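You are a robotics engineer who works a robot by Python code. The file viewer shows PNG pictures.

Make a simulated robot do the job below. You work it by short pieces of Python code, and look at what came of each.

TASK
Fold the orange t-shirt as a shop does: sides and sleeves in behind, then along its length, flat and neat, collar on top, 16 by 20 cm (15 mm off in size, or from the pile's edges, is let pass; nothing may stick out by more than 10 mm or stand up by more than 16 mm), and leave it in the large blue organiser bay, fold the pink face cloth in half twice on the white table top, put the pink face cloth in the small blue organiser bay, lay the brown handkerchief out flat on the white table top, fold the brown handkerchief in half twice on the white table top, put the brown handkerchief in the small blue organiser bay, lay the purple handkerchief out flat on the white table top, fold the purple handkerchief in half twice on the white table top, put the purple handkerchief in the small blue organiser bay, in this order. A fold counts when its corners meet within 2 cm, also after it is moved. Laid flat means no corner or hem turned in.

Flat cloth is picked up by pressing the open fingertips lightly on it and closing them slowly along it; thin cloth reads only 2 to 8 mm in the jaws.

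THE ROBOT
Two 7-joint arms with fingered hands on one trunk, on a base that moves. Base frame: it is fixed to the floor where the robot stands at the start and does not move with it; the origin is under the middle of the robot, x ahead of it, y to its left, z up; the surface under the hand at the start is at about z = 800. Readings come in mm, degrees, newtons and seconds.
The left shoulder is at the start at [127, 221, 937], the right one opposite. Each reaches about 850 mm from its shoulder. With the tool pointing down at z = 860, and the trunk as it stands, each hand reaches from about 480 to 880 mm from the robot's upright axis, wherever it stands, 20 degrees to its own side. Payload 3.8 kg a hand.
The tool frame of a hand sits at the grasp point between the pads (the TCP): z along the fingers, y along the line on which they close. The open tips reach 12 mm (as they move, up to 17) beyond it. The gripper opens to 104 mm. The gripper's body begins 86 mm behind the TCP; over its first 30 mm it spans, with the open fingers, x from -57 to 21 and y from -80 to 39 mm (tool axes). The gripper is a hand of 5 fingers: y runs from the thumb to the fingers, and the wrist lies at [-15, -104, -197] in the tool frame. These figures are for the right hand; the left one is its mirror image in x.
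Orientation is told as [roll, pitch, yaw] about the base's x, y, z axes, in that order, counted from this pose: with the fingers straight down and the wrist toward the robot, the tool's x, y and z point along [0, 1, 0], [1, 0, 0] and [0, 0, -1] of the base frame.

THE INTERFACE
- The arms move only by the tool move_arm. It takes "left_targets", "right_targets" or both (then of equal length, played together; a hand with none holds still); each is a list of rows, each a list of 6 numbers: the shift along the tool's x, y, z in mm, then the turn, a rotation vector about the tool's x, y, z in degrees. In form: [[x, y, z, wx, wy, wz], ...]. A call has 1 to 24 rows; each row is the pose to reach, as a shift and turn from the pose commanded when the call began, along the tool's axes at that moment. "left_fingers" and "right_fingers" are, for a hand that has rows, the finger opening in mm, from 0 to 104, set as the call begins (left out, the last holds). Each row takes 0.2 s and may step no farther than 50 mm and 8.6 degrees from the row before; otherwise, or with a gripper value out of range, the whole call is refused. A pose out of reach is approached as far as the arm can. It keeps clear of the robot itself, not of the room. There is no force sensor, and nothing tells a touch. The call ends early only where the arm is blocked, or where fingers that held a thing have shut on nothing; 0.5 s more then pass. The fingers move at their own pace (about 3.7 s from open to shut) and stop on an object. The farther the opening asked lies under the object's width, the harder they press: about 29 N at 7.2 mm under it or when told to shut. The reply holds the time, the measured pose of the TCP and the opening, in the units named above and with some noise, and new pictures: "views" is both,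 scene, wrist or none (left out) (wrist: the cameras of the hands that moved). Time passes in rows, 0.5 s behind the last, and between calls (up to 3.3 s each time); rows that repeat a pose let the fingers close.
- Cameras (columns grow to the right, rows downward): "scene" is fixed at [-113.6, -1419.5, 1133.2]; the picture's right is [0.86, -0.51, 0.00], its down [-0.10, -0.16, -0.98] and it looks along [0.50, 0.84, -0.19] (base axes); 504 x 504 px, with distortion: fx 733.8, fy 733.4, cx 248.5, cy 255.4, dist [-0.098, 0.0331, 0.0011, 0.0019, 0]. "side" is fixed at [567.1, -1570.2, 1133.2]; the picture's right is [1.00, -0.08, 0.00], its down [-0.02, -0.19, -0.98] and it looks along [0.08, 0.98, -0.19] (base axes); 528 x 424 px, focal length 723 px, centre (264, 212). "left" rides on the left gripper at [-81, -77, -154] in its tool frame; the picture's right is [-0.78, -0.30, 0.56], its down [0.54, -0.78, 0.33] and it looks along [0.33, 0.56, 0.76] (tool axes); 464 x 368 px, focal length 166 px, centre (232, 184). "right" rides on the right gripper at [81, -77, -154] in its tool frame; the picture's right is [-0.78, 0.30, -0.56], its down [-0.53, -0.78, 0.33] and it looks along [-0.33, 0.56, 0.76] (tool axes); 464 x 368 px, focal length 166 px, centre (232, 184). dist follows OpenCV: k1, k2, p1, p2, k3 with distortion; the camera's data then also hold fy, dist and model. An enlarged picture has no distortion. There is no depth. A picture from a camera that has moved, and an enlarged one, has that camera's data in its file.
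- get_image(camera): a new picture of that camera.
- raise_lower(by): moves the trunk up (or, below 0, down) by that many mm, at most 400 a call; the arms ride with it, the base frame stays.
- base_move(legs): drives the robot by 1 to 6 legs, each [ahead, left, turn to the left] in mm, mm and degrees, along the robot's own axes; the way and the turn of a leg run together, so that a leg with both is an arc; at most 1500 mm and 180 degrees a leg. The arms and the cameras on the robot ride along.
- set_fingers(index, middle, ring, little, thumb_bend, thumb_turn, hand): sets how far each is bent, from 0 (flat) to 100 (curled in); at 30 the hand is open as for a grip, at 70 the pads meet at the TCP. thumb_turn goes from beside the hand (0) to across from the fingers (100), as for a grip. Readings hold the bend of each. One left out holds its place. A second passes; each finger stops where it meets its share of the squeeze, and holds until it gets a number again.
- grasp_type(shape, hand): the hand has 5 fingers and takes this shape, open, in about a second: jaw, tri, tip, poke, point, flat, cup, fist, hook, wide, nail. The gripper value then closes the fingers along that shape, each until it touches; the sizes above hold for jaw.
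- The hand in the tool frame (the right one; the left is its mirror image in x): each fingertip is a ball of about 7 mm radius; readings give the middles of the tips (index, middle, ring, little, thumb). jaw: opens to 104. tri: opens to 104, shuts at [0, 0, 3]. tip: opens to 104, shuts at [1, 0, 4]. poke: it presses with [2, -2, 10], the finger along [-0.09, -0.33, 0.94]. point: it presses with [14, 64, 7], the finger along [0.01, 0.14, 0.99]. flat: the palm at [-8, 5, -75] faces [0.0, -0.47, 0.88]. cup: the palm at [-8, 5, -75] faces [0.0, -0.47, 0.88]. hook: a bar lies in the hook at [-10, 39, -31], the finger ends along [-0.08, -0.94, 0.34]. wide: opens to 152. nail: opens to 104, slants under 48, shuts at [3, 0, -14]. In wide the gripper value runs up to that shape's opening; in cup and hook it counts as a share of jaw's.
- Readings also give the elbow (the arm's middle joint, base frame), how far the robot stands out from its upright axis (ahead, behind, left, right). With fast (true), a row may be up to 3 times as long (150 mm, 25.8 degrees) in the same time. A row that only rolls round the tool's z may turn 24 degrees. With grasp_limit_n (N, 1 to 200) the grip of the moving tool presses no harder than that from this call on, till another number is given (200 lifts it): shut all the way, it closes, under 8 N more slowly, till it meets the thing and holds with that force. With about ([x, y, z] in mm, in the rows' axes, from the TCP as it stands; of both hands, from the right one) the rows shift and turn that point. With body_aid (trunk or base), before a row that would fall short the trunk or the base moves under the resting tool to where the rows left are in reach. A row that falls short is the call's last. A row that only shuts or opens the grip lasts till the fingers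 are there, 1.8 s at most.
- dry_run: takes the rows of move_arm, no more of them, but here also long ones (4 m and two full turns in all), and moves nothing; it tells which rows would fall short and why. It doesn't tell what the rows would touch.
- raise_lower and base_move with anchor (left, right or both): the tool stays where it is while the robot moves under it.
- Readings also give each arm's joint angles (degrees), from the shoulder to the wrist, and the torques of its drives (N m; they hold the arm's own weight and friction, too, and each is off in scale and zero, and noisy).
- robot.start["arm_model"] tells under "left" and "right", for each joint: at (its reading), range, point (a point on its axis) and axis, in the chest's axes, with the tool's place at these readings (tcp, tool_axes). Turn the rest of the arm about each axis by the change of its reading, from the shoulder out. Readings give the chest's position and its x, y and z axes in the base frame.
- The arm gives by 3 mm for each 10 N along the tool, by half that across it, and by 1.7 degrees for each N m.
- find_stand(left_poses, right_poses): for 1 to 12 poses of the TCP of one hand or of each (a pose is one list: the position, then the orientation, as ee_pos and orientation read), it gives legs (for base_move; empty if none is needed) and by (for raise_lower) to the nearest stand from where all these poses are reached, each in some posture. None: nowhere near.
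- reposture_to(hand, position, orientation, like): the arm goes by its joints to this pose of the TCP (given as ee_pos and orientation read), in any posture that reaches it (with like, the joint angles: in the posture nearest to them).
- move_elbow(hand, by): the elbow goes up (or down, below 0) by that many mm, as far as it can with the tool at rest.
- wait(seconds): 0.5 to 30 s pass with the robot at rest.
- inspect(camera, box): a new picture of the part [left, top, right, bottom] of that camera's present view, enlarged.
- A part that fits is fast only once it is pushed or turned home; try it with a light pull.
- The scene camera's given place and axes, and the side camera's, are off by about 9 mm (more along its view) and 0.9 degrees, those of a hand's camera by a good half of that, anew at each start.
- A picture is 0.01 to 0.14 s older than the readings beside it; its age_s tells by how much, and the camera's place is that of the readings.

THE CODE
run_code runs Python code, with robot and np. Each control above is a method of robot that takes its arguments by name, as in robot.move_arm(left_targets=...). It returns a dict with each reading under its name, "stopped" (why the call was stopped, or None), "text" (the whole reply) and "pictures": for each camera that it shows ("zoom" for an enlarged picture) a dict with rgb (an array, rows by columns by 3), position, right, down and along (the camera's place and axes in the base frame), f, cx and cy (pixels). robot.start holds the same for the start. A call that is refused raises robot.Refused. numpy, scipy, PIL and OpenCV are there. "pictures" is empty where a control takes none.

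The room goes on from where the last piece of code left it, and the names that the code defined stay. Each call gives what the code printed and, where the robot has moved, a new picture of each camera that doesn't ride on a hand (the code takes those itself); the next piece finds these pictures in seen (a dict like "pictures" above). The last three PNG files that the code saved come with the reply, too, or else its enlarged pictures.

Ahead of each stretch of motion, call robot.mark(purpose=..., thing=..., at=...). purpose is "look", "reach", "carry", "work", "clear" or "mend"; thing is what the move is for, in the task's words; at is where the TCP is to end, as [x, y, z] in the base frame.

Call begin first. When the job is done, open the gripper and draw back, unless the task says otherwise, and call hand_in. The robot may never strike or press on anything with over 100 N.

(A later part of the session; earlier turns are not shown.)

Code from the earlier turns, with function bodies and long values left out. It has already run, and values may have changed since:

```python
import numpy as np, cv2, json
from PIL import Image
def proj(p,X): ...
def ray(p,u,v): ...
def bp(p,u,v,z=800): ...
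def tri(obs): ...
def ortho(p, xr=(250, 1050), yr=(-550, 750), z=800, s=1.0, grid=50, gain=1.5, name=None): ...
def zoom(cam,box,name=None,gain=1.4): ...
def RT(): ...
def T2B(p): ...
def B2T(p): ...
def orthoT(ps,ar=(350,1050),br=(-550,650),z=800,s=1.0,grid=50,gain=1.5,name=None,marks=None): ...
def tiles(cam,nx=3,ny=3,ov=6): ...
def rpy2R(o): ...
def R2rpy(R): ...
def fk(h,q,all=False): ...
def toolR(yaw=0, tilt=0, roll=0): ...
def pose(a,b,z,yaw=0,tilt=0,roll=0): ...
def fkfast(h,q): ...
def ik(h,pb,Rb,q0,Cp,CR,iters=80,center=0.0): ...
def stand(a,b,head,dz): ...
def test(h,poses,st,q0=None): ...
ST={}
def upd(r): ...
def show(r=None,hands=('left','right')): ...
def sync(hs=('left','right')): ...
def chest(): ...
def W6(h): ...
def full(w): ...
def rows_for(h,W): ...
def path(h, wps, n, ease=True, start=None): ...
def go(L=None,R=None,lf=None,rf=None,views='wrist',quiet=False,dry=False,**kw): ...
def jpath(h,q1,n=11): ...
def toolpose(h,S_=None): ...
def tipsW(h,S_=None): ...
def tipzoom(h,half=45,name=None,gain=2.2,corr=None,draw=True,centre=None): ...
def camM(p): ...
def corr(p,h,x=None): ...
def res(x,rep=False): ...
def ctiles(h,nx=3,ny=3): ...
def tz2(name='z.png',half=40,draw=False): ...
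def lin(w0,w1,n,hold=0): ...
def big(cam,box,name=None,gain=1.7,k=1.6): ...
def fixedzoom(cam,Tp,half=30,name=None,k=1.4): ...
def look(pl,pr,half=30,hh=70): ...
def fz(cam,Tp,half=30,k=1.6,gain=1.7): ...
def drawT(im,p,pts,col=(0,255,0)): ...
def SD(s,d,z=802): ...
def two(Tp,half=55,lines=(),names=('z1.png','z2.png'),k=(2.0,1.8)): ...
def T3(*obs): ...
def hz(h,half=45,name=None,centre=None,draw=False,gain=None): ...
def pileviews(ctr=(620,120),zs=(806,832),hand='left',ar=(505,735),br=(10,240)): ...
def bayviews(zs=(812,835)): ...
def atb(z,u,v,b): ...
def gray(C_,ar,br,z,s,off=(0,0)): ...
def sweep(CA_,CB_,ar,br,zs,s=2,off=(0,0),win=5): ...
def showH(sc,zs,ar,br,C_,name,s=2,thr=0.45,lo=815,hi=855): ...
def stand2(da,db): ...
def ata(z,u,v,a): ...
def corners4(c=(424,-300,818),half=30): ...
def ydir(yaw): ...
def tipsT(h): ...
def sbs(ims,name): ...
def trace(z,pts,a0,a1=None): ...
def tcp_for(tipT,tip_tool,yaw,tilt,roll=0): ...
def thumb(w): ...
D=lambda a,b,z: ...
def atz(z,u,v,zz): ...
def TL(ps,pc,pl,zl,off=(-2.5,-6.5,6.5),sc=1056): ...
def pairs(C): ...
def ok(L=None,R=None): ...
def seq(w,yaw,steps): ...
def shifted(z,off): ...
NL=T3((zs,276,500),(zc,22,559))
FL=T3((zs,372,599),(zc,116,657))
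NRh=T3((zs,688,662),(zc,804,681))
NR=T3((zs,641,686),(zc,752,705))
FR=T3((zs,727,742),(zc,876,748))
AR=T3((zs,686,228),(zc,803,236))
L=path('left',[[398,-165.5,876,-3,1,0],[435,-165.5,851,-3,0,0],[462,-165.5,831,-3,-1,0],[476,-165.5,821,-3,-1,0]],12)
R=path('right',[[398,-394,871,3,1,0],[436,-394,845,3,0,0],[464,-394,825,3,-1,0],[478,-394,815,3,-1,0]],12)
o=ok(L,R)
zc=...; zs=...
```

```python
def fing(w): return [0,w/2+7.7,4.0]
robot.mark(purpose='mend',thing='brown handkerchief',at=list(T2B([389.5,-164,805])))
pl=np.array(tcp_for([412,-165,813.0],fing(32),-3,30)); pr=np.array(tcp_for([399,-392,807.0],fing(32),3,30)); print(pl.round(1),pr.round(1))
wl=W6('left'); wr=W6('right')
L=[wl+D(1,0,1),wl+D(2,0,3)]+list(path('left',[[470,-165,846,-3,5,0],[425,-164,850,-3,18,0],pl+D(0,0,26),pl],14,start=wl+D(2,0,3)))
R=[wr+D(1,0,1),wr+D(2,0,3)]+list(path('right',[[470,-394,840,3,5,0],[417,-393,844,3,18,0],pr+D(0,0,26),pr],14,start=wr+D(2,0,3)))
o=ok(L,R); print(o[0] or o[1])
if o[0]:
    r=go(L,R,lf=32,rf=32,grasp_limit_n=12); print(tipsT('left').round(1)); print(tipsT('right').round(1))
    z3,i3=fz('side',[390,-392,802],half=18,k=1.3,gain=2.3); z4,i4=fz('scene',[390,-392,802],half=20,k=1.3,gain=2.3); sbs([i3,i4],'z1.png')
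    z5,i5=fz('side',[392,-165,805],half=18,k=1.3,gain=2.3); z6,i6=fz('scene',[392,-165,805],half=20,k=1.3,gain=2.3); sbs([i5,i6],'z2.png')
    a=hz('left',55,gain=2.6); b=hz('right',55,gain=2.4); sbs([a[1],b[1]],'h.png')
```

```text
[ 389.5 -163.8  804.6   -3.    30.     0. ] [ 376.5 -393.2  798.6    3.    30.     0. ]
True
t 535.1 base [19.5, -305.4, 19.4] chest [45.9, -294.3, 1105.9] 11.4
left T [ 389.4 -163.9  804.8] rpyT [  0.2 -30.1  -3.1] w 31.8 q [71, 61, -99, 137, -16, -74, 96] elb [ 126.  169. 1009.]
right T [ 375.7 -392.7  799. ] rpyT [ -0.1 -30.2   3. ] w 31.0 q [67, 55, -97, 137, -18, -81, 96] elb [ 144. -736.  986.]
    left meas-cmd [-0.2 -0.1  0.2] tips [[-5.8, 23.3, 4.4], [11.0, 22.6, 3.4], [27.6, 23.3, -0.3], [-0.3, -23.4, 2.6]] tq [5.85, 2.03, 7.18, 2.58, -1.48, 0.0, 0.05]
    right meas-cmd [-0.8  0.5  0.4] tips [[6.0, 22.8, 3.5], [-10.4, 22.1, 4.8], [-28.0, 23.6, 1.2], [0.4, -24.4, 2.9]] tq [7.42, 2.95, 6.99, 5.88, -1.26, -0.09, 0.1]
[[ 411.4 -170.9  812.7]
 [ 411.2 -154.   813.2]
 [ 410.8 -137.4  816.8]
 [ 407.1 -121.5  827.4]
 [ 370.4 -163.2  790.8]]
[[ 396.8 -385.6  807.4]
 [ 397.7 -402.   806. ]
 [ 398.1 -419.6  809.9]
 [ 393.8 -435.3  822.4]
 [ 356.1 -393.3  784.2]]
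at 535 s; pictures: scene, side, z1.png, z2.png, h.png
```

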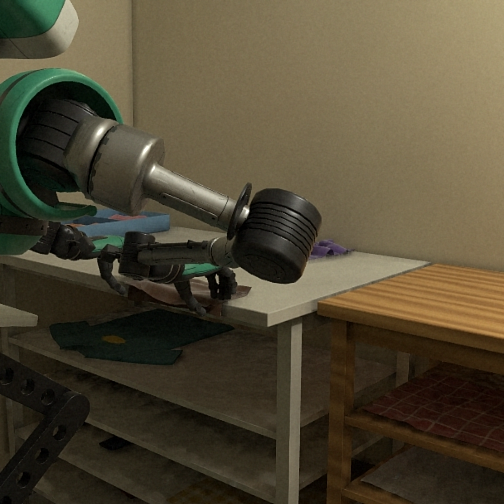

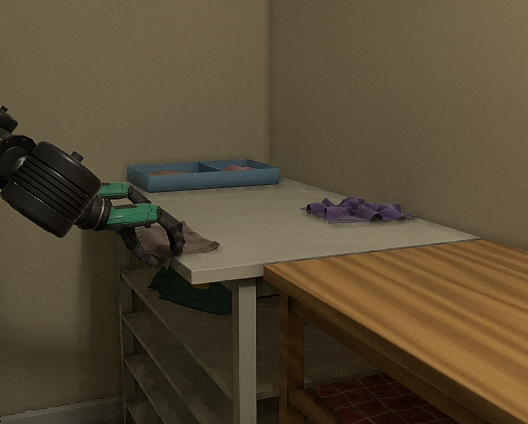

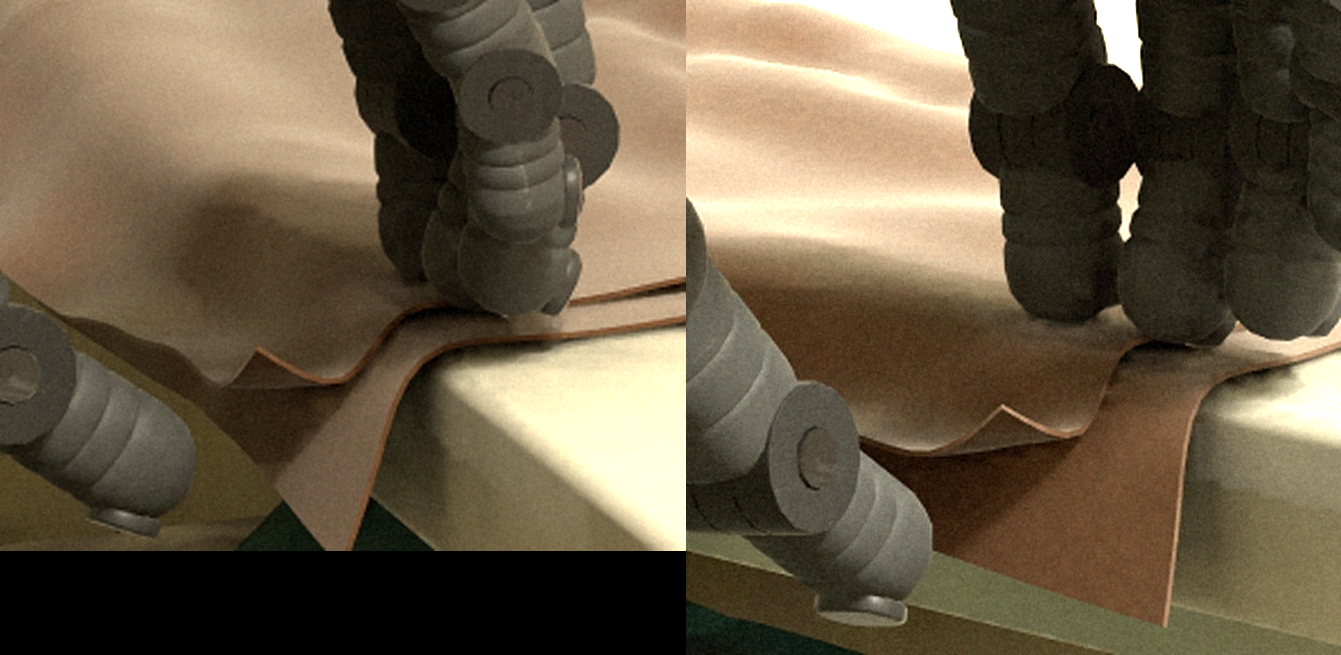

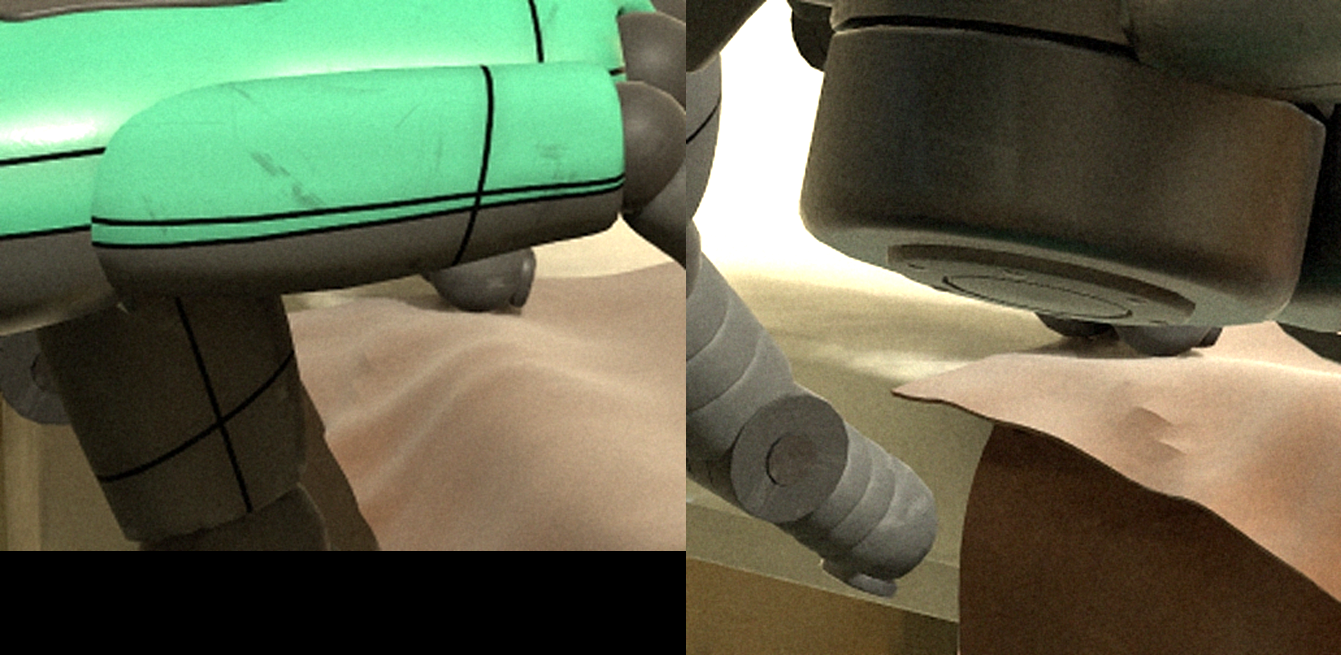

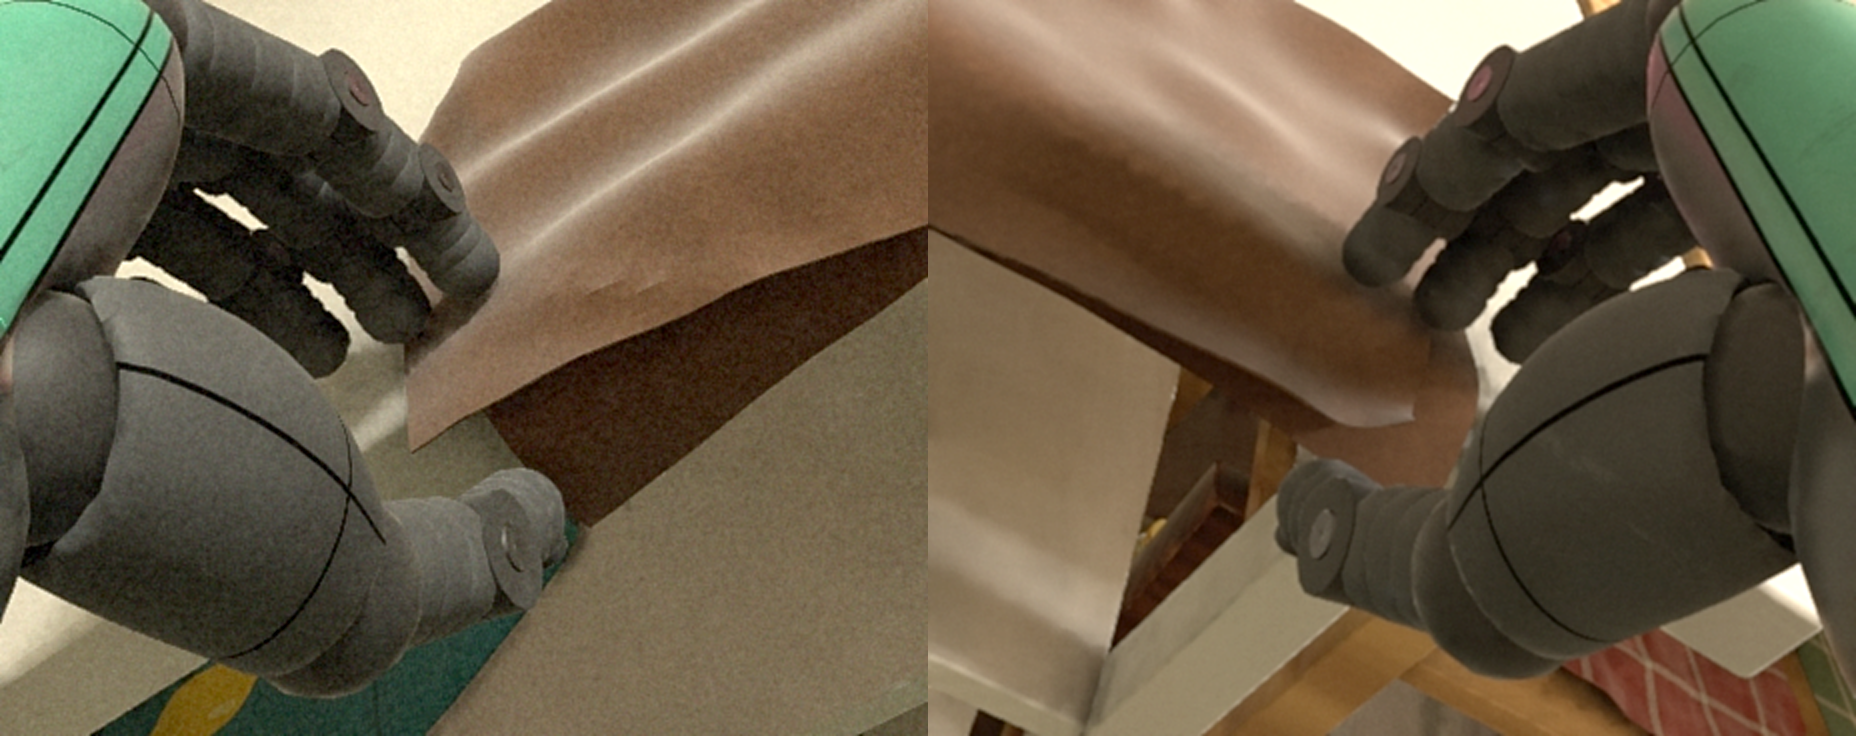

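```python
FP=lambda a_,b_,z_,w_,yw,t_: np.array(tcp_for([a_,b_,z_],fing(w_),yw,t_))
L=[FP(412,-165,811.5,32,-3,30),FP(408.5,-165,811.5,32,-3,31),FP(405,-165,811.5,32,-3,32)]
R=[FP(399,-391.5,807,32,3,34),FP(399,-391,807,32,3,38),FP(399,-390.5,807,32,3,40)]
o=ok(L,R); print(o[0] or o[1])
if o[0]:
    r=go(L,R,quiet=True)
    L=[FP(405,-165,812.3,w_,-3,32) for w_ in (26.5,21,16,16)]
    R=[FP(399,-390.5,807.3,w_,3,t_) for w_,t_ in ((26.5,40),(21,39),(16,37),(16,35))]
    r=go(L,R,lf=16,rf=16); print(tipsT('left').round(1)); print(tipsT('right').round(1))
    z3,i3=fz('side',[390,-392,802],half=18,k=1.3,gain=2.3); z4,i4=fz('scene',[390,-392,802],half=20,k=1.3,gain=2.3); sbs([i3,i4],'z1.png')
    a=hz('left',50,gain=2.6); b=hz('right',50,gain=2.4); sbs([a[1],b[1]],'h.png')
```

```text
True
t 537.6 base [19.5, -305.4, 19.4] chest [45.8, -294.2, 1105.6] 11.4
left T [ 388.6 -164.4  807.9] rpyT [  0.2 -32.2  -3.2] w 15.4 q [70, 61, -99, 137, -19, -75, 97] elb [ 124.  170. 1006.]
right T [ 383.2 -390.6  802.3] rpyT [  0.1 -35.2   2.8] w 14.9 q [66, 54, -99, 135, -25, -81, 98] elb [ 145. -733.  982.]
    left meas-cmd [-1.  -0.2  0.5] tips [[-5.5, 11.3, 2.4], [10.9, 12.0, 1.8], [27.5, 11.1, -0.1], [-1.5, -2.7, -0.9]] tq [5.92, 1.88, 6.87, 2.73, -1.49, -0.12, 0.01]
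    right meas-cmd [-0.7  0.7  0.7] tips [[6.4, 9.8, 1.8], [-11.0, 12.8, 1.9], [-27.5, 11.0, 0.8], [1.4, -5.6, 0.0]] tq [7.0, 3.23, 7.57, 5.28, -1.03, -0.07, 0.05]
[[ 399.1 -170.4  811.9]
 [ 400.2 -154.1  812.8]
 [ 399.4 -137.4  814. ]
 [ 395.8 -121.9  825.5]
 [ 385.7 -165.7  807.2]]
[[ 391.9 -383.8  806.5]
 [ 395.3 -401.1  808.1]
 [ 394.  -417.6  807.9]
 [ 389.  -433.1  819.4]
 [ 378.6 -389.5  799.1]]
at 539 s; pictures: scene, side, z1.png, h.png
```

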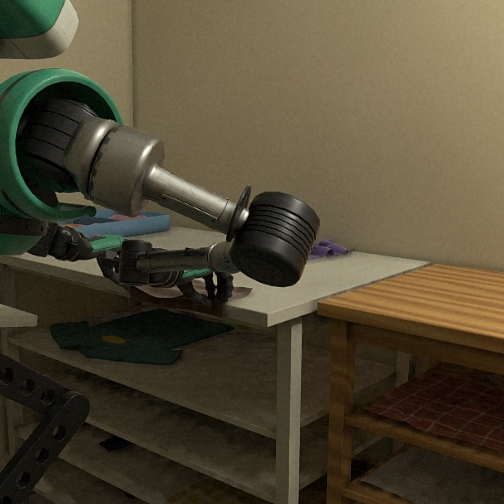

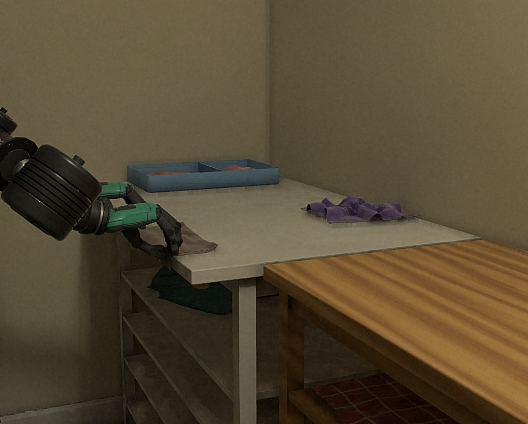

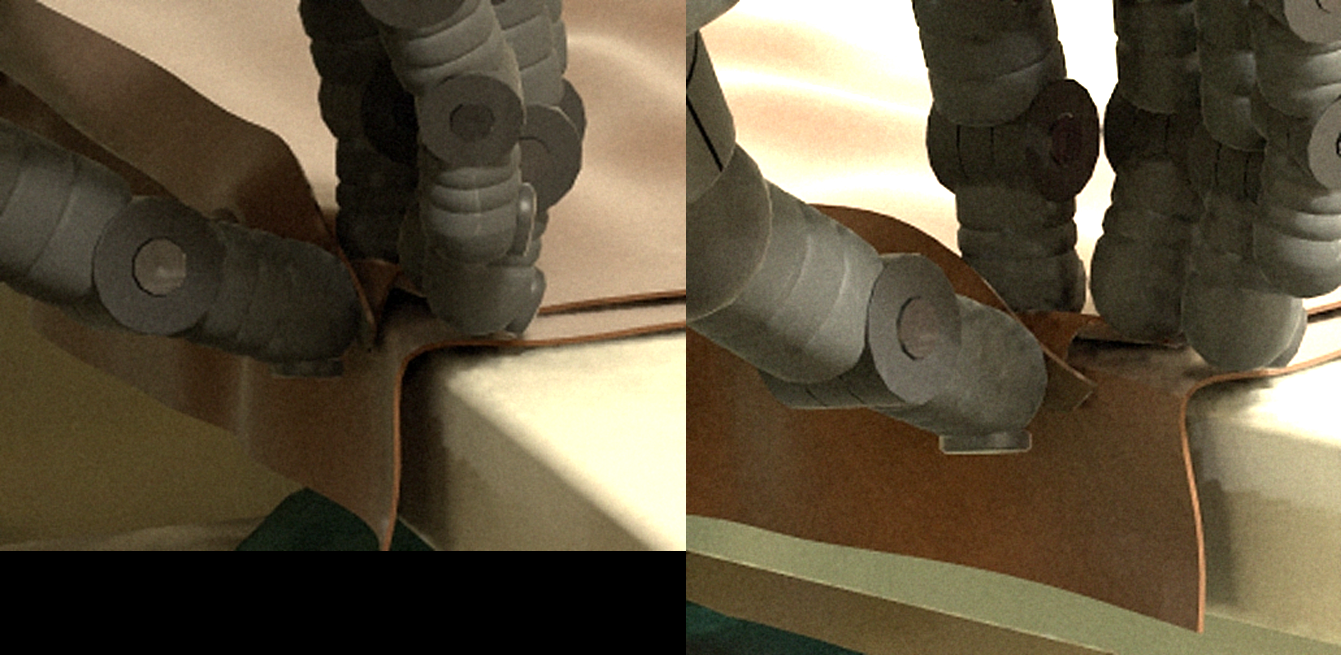

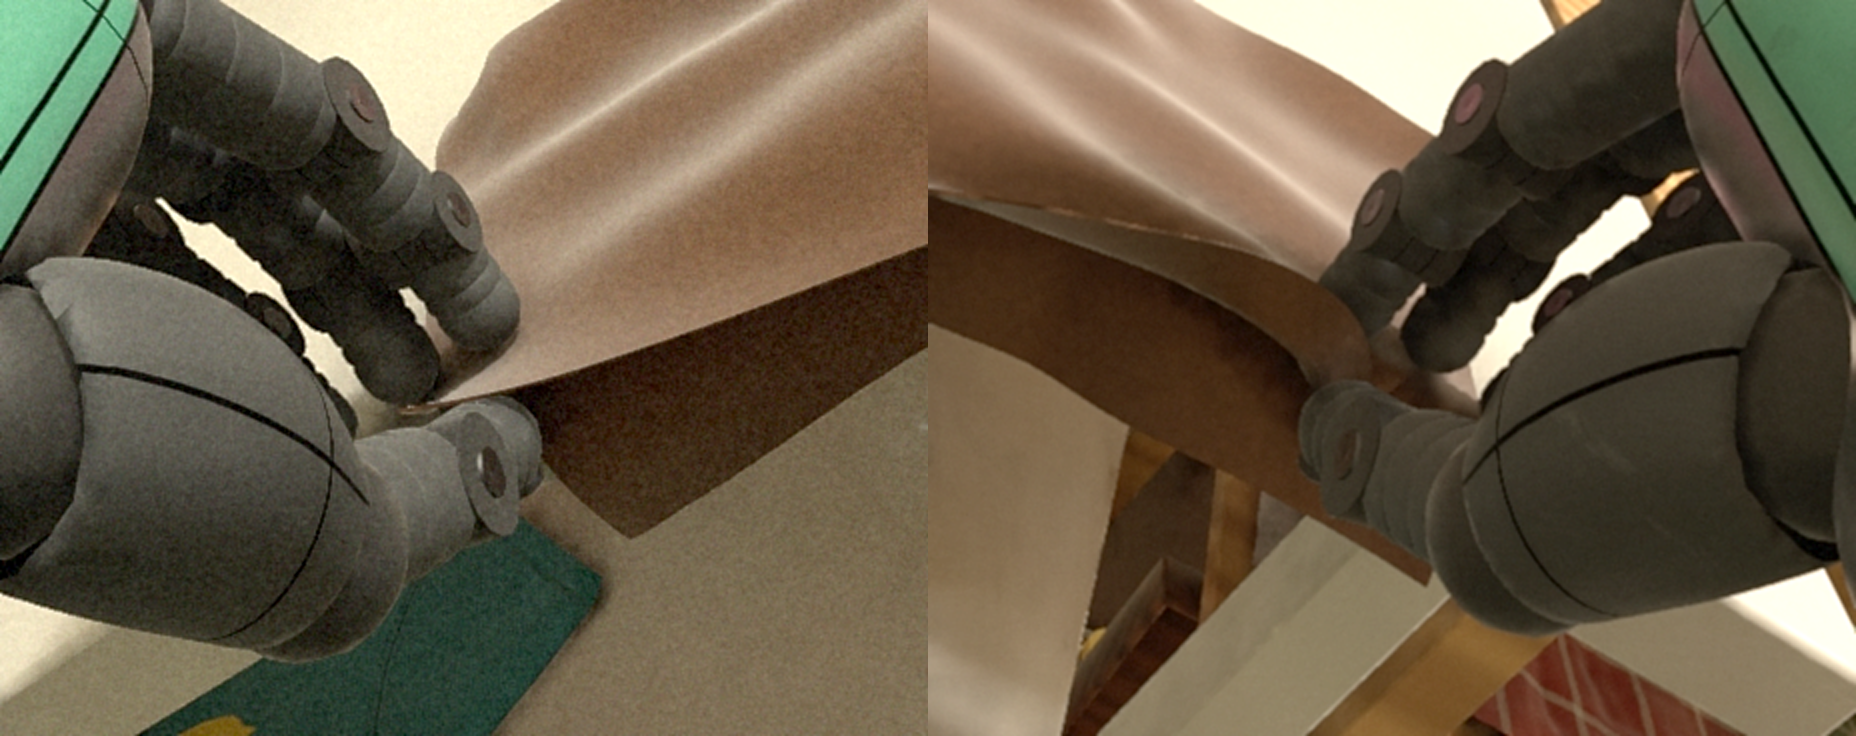

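```python
z3,i3=fz('side',[385,-388,803],half=11,k=1.6,gain=3.4); z4,i4=fz('scene',[385,-388,803],half=13,k=1.5,gain=3.4); sbs([i3,i4],'z1.png')
a=hz('left',26,gain=3.0); b=hz('right',26,gain=3.8); sbs([a[1],b[1]],'h.png')
zl,il=hz('left',30,centre=[385,-385,803],gain=3.8); Image.fromarray(il).save('z2.png')
```

```text
at 539 s; pictures: z1.png, h.png, z2.png
```

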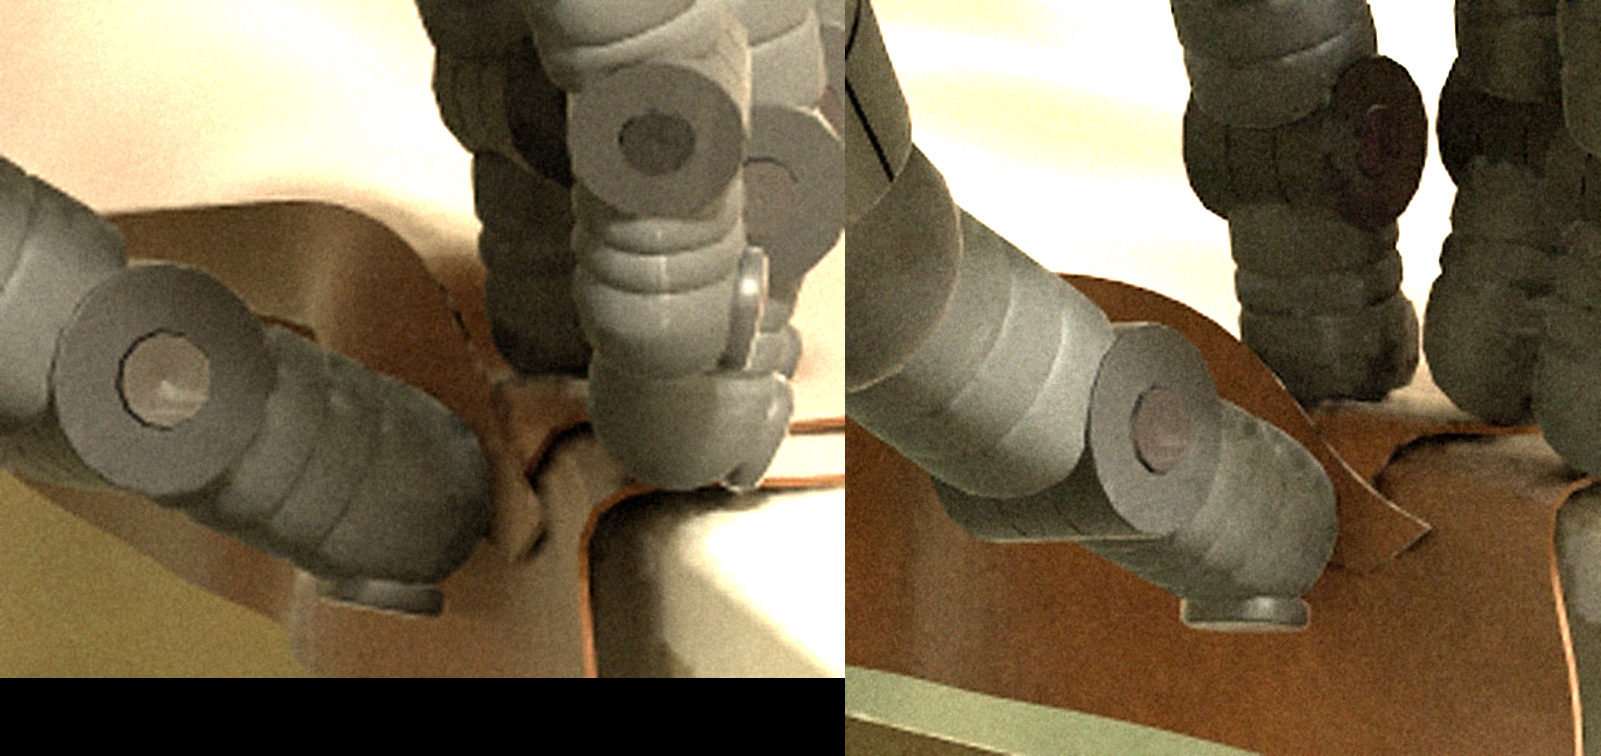

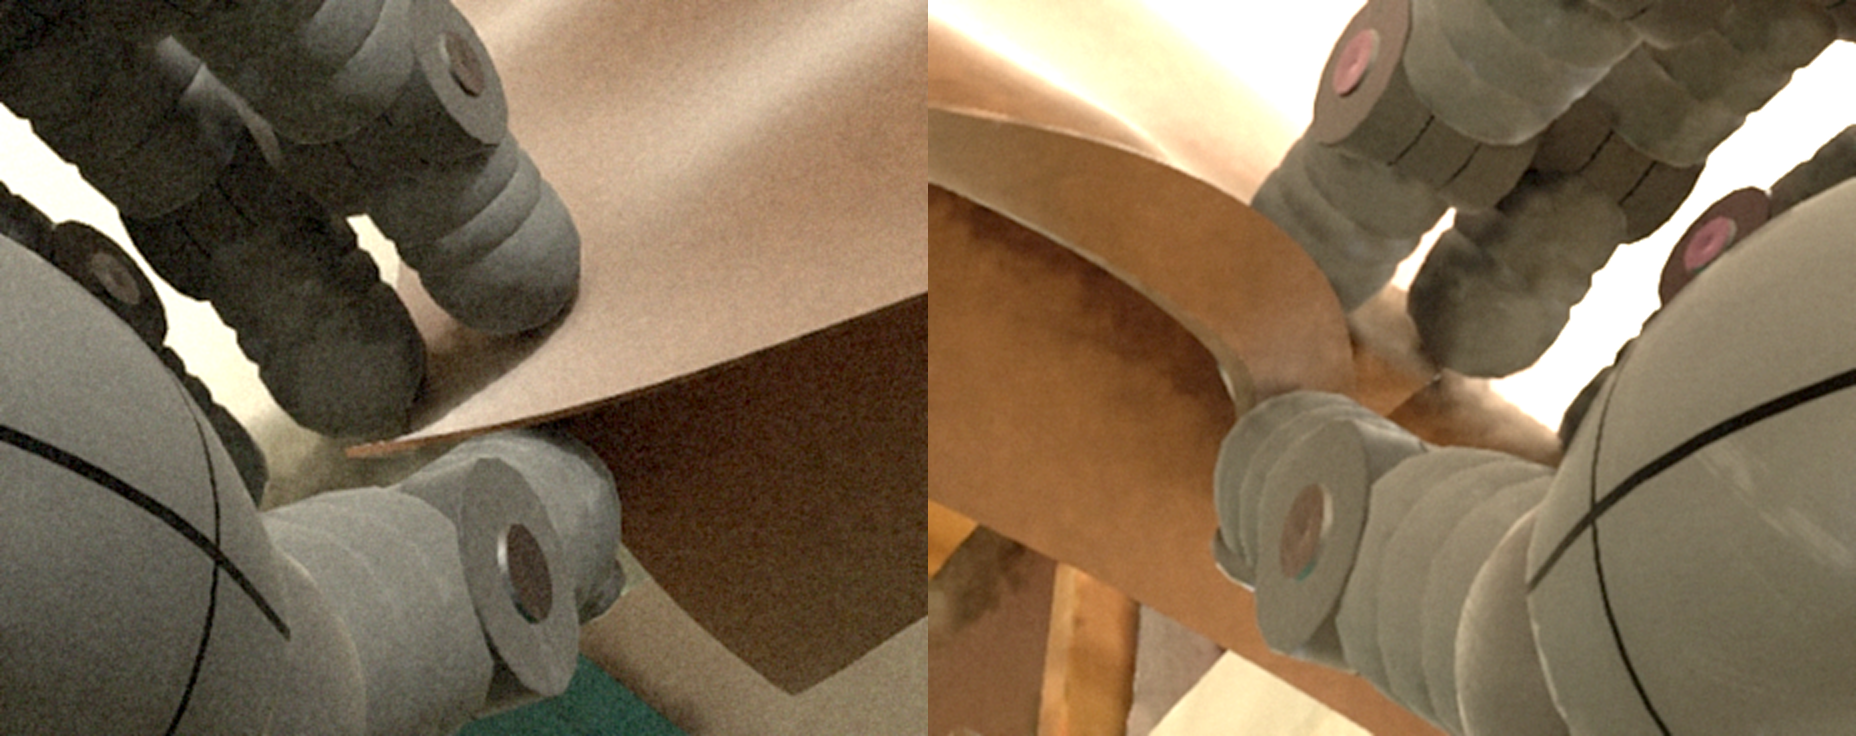

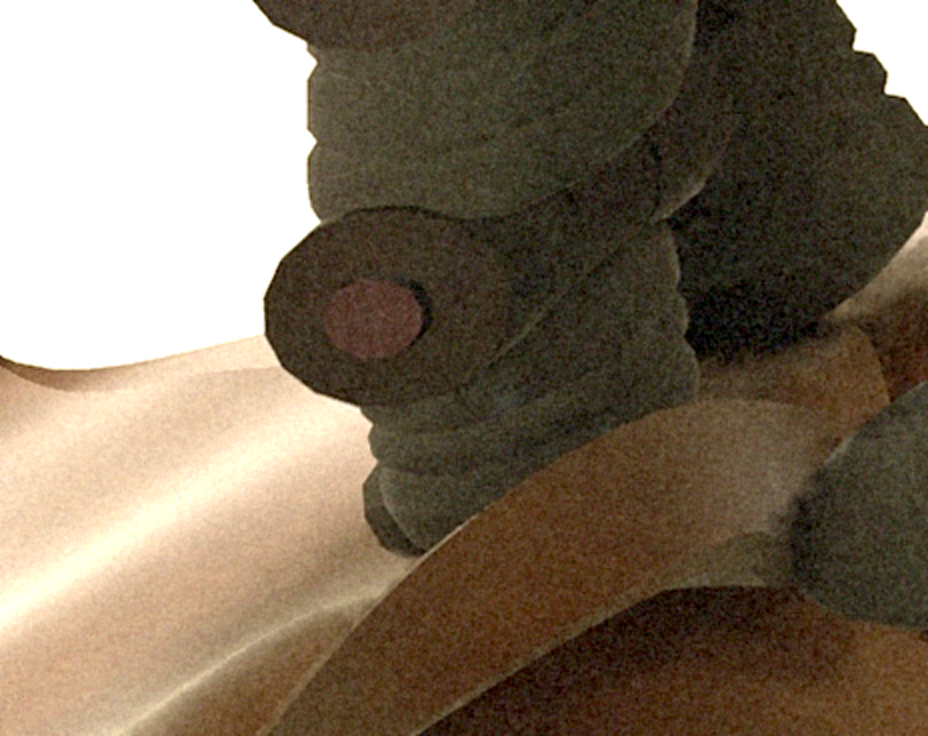

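```python
zl,iml=hz('left',55); zr,imr=hz('right',55)
sbs([iml,imr],'h.png')
zs,zc=two([420,-280,790],60)
print(np.round(tipsT('left'),1)); print(np.round(tipsT('right'),1))
print(W6('left'),W6('right'))
```

```text
[[ 399.1 -170.4  811.9]
 [ 400.2 -154.1  812.8]
 [ 399.4 -137.4  814. ]
 [ 395.8 -121.9  825.5]
 [ 385.7 -165.7  807.2]]
[[ 391.9 -383.8  806.5]
 [ 395.3 -401.1  808.1]
 [ 394.  -417.6  807.9]
 [ 389.  -433.1  819.4]
 [ 378.6 -389.5  799.1]]
[ 389.58711964 -164.19224517  807.37245994   -3.           32.
    0.        ] [ 383.86577655 -391.29315104  801.57145813    3.           35.
    0.        ]
at 539 s; pictures: h.png, z1.png, z2.png
```

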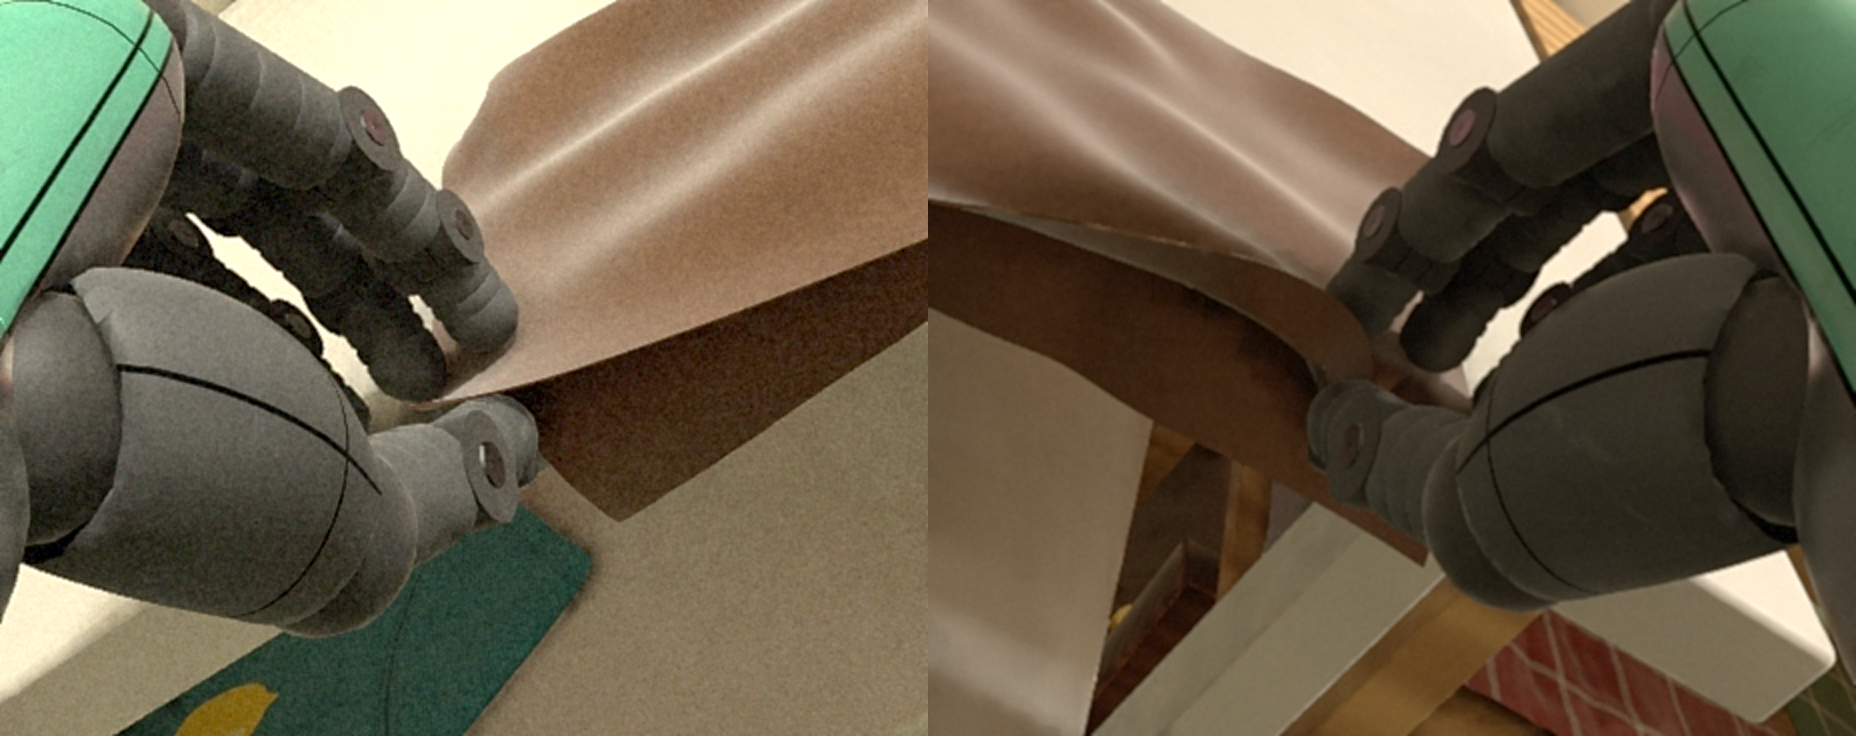

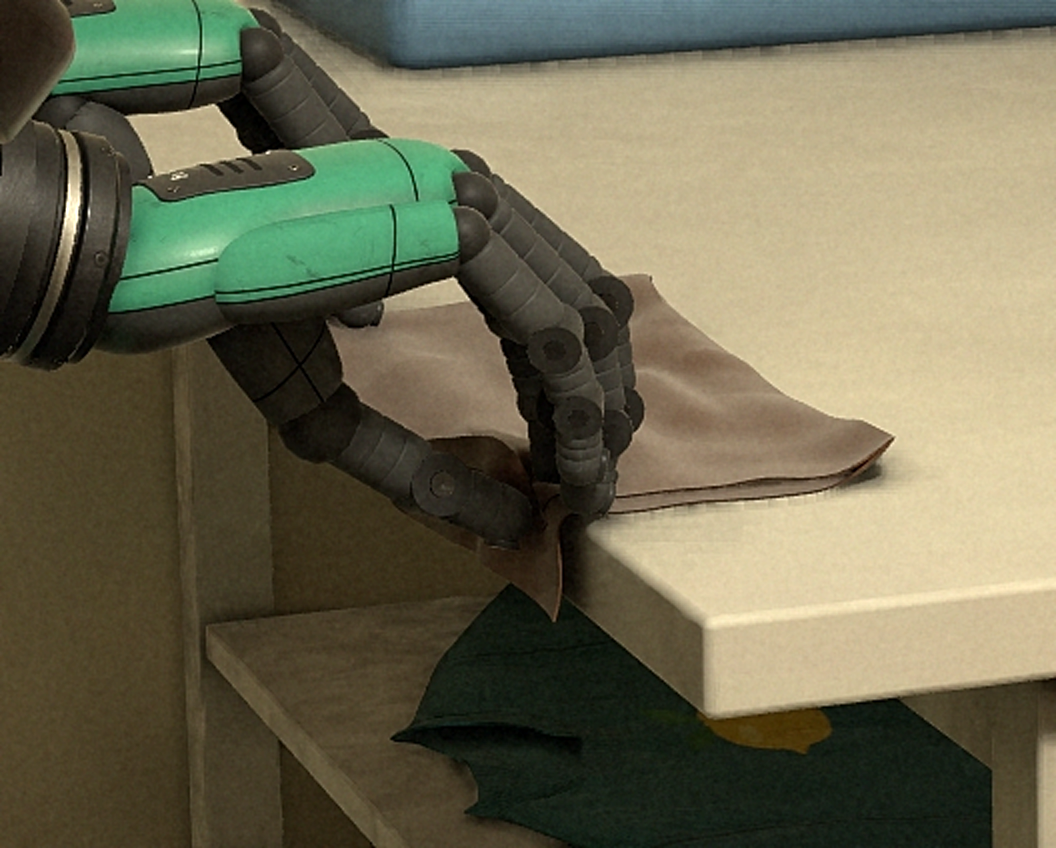

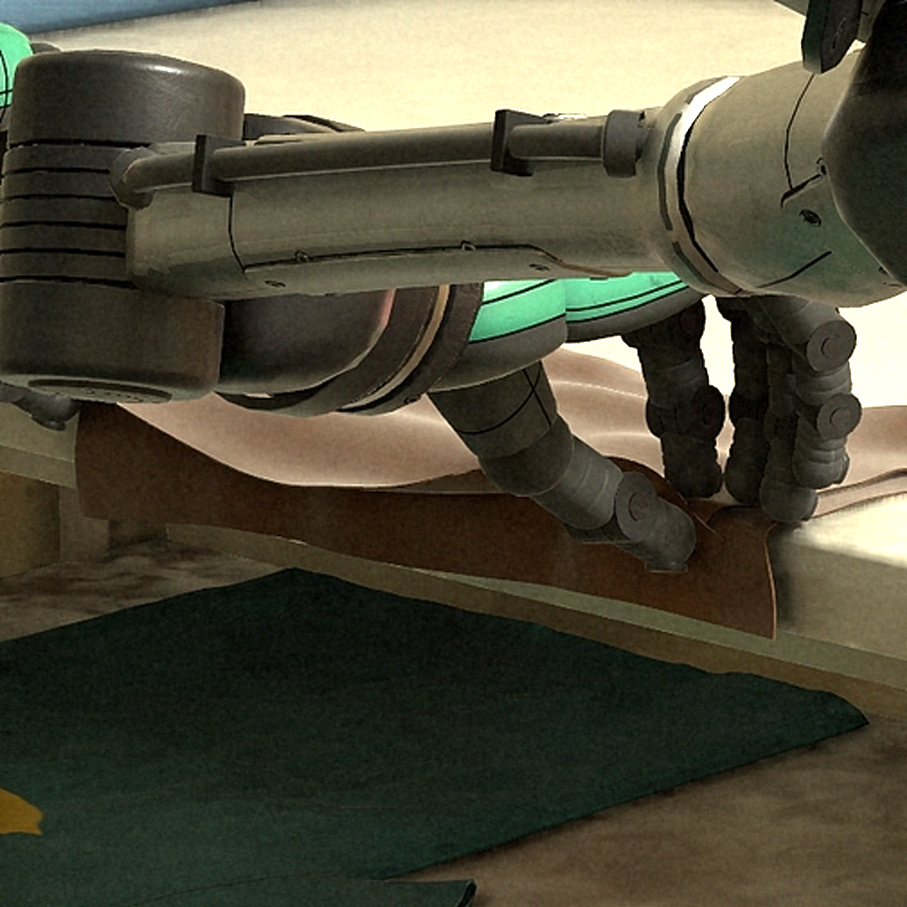

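```python
for k,v in ST.items():
    if k not in('text','pictures'): print(k,v)
r=robot.get_image(camera='left'); print(r['text'][:1500])
```

```text
stopped None
clock 537.6
left_ee_pos [420.9, -28.9, 807.9]
left_orientation [0.2, -32.2, 15.8]
left_width 15.4
left_shape jaw
left_bend [70.0, 68.0, 68.0, 67.0, 79.0, 100.0]
left_fingertips [[-5.5, 11.3, 2.4], [10.9, 12.0, 1.8], [27.5, 11.1, -0.1], [42.8, 13.5, -12.1], [-1.5, -2.7, -0.9]]
left_joint angles [69.8, 60.9, -98.7, 137.0, -19.2, -74.7, 97.3]
left_joint torques [5.92, 1.88, 6.87, 2.73, -1.49, -0.12, 0.01]
left_elbow [61.8, 200.9, 1006.2]
right_ee_pos [489.5, -244.6, 802.3]
right_orientation [0.1, -35.2, 21.8]
right_width 14.9
right_shape jaw
right_bend [70.0, 67.0, 67.0, 67.0, 65.0, 100.0]
right_fingertips [[6.4, 9.8, 1.8], [-11.0, 12.8, 1.9], [-27.5, 11.0, 0.8], [-42.7, 12.9, -11.9], [1.4, -5.6, 0.0]]
right_joint angles [66.1, 54.3, -99.0, 135.1, -25.2, -81.1, 98.2]
right_joint torques [7.0, 3.23, 7.57, 5.28, -1.03, -0.07, 0.05]
right_elbow [375.9, -646.2, 982.1]
trunk travel left (down, up) [-181.0, 276.0]
robot x, y, heading [19.5, -305.4, 19.4]
stands out [500.0, 330.0, 520.0, 500.0]
chest position [45.8, -294.2, 1105.6]
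chest axes [[0.9247, 0.3253, -0.1977], [-0.3318, 0.9433, -0.0001], [0.1865, 0.0657, 0.9803]]
left joints allow a turn about the tool's z of [80.0, -110.0]
right joints allow a turn about the tool's z of [110.0, -90.0]
right hand out of reach, approached as far as the arm can row 8 (row 8: joint 4 at its end (1 is at the shoulder); short by 10.0 mm and 2.0 degrees)
stopped in row 8 (right hand) the held thing left the tool; the commanded pose is now the measured one
taken
at 539 s; pictures: none, as the robot has not moved
```

```python
zs,ims=fz('side',[388,-392,800],22,k=2.2,gain=2.6); zc,imc=fz('scene',[388,-392,800],24,k=2.0,gain=2.4)
zr,imr=hz('right',28,gain=3.0)
sbs([ims,imc],'z1.png'); Image.fromarray(imr).save('h.png'); print(ims.shape,imc.shape,imr.shape)
```

```text
(933, 1162, 3) (1008, 1008, 3) (736, 928, 3)
at 539 s; pictures: h.png
```

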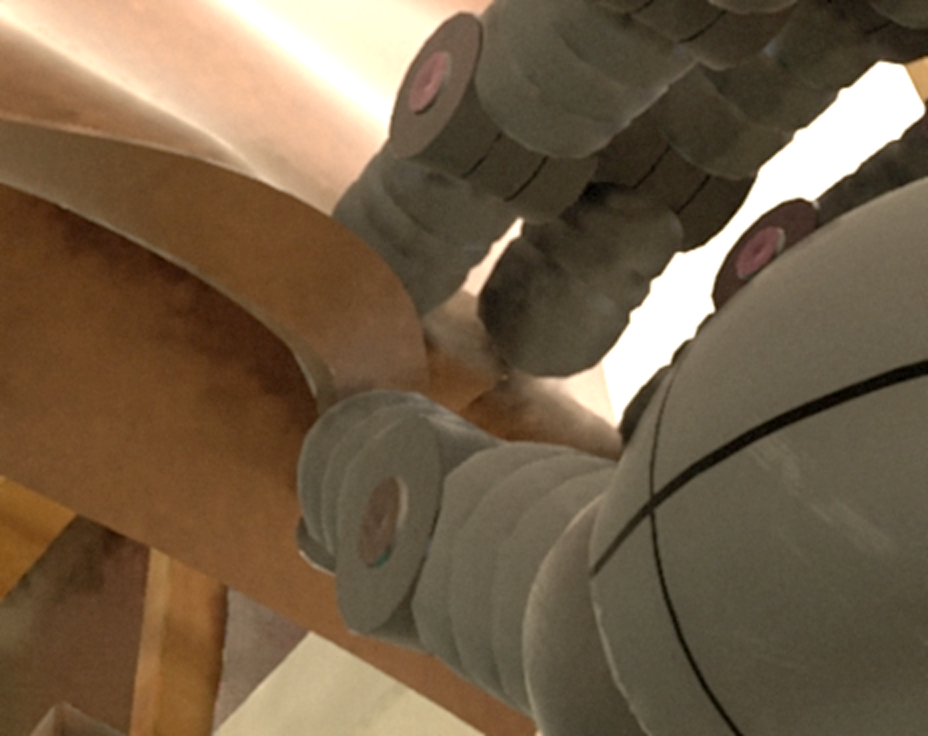

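View z1.png

```text
The path z1.png is not an absolute path, it should start with `/`. Maybe you meant /z1.png?
```

```python
import os; print(os.getcwd()); sbs([ims[200:800,200:1000],imc[200:800,200:850]],'z2.png')
```

```text
/workdir/runs/start0
at 539 s; pictures: z2.png
```

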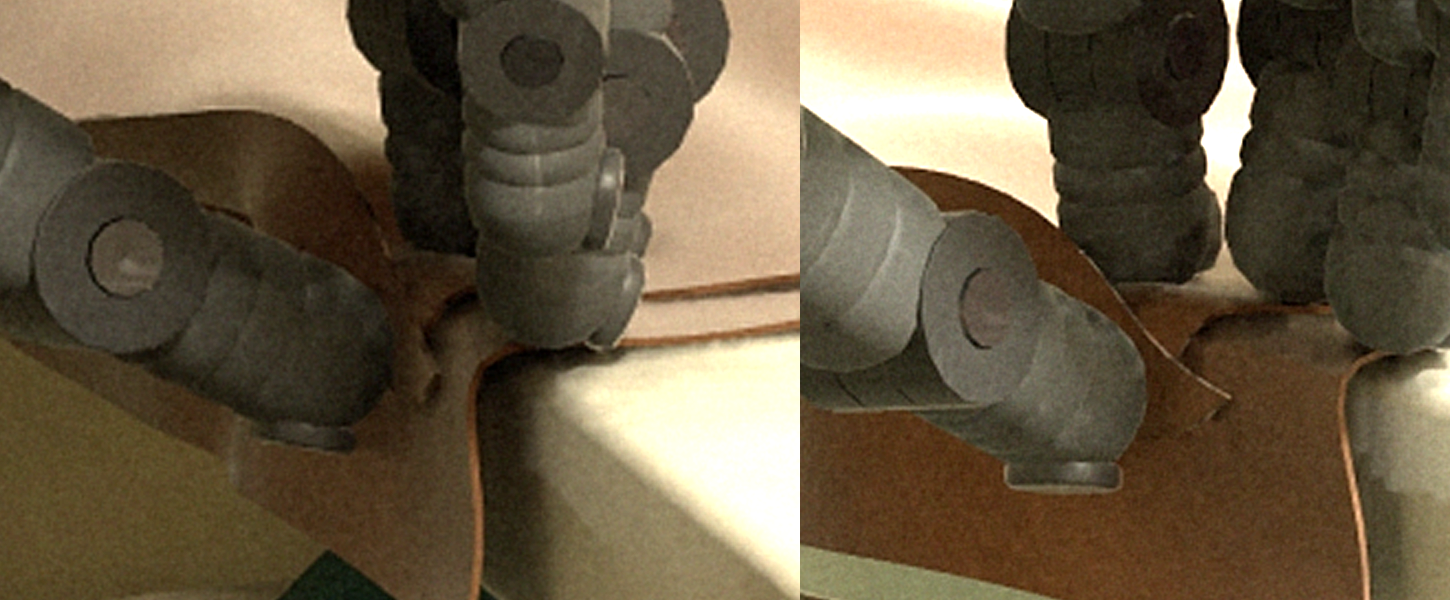

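```python
robot.mark(purpose='mend',thing='brown handkerchief',at=list(T2B([386,-165,805])))
L=[FP(409,-166,815,20,-5,32),FP(414,-167,815,24,-6,32),FP(414,-167,812,24,-6,32),FP(414,-167,811.3,24,-6,32),FP(411,-167,811.3,24,-6,32),FP(407,-167,811.3,24,-6,32),FP(404,-167,811.3,24,-6,32)]
R=lin(W6('right'),FP(397,-386,807.5,16,8,35),5,2)
print(ok(L,R))
r=go(L,R,lf=24,views=None)
zl,iml=hz('left',40); zr,imr=hz('right',40,gain=2.8)
sbs([iml,imr],'h.png')
zs,ims=fz('scene',[390,-167,800],26,k=1.4,gain=2.4); zc,imc=fz('scene',[388,-392,800],26,k=1.4,gain=2.4); sbs([ims,imc],'z2.png')
```

```text
(True, 'every row is in reach\nleft fingertips at the last pose, as now bent (base frame): [[430.0, -35.0, 808.0], [426.0, -18.0, 808.0], [417.0, -3.0, 808.0], [408.0, 1')
t 540.3 base [19.5, -305.4, 19.4] chest [45.7, -294.4, 1105.6] 11.4
left T [ 385.3 -165.   804.5] rpyT [  0.3 -32.2  -6.2] w 22.7 q [69, 63, -99, 137, -21, -70, 97] elb [ 116.  176. 1010.]
right T [ 380.8 -388.4  803.2] rpyT [ -0.2 -35.    8. ] w 7.0 q [67, 58, -100, 136, -26, -74, 97] elb [ 136. -744.  991.]
    left meas-cmd [-0.   0.   0.2] tips [[-6.3, 19.2, 4.3], [11.1, 18.5, 3.8], [27.9, 19.2, 0.5], [0.4, -20.2, 2.6]] tq [5.26, 2.33, 6.65, 2.79, -1.54, -0.1, 0.02]
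    right meas-cmd [-1.2 -0.3  1.4] tips [[5.8, 9.7, 4.7], [-11.3, 12.1, 3.6], [-28.1, 5.1, 1.6], [0.0, -11.3, 3.4]] tq [6.58, 2.92, 6.24, 4.93, -0.53, 0.16, -0.01]
at 540 s; pictures: scene, side, h.png, z2.png
```

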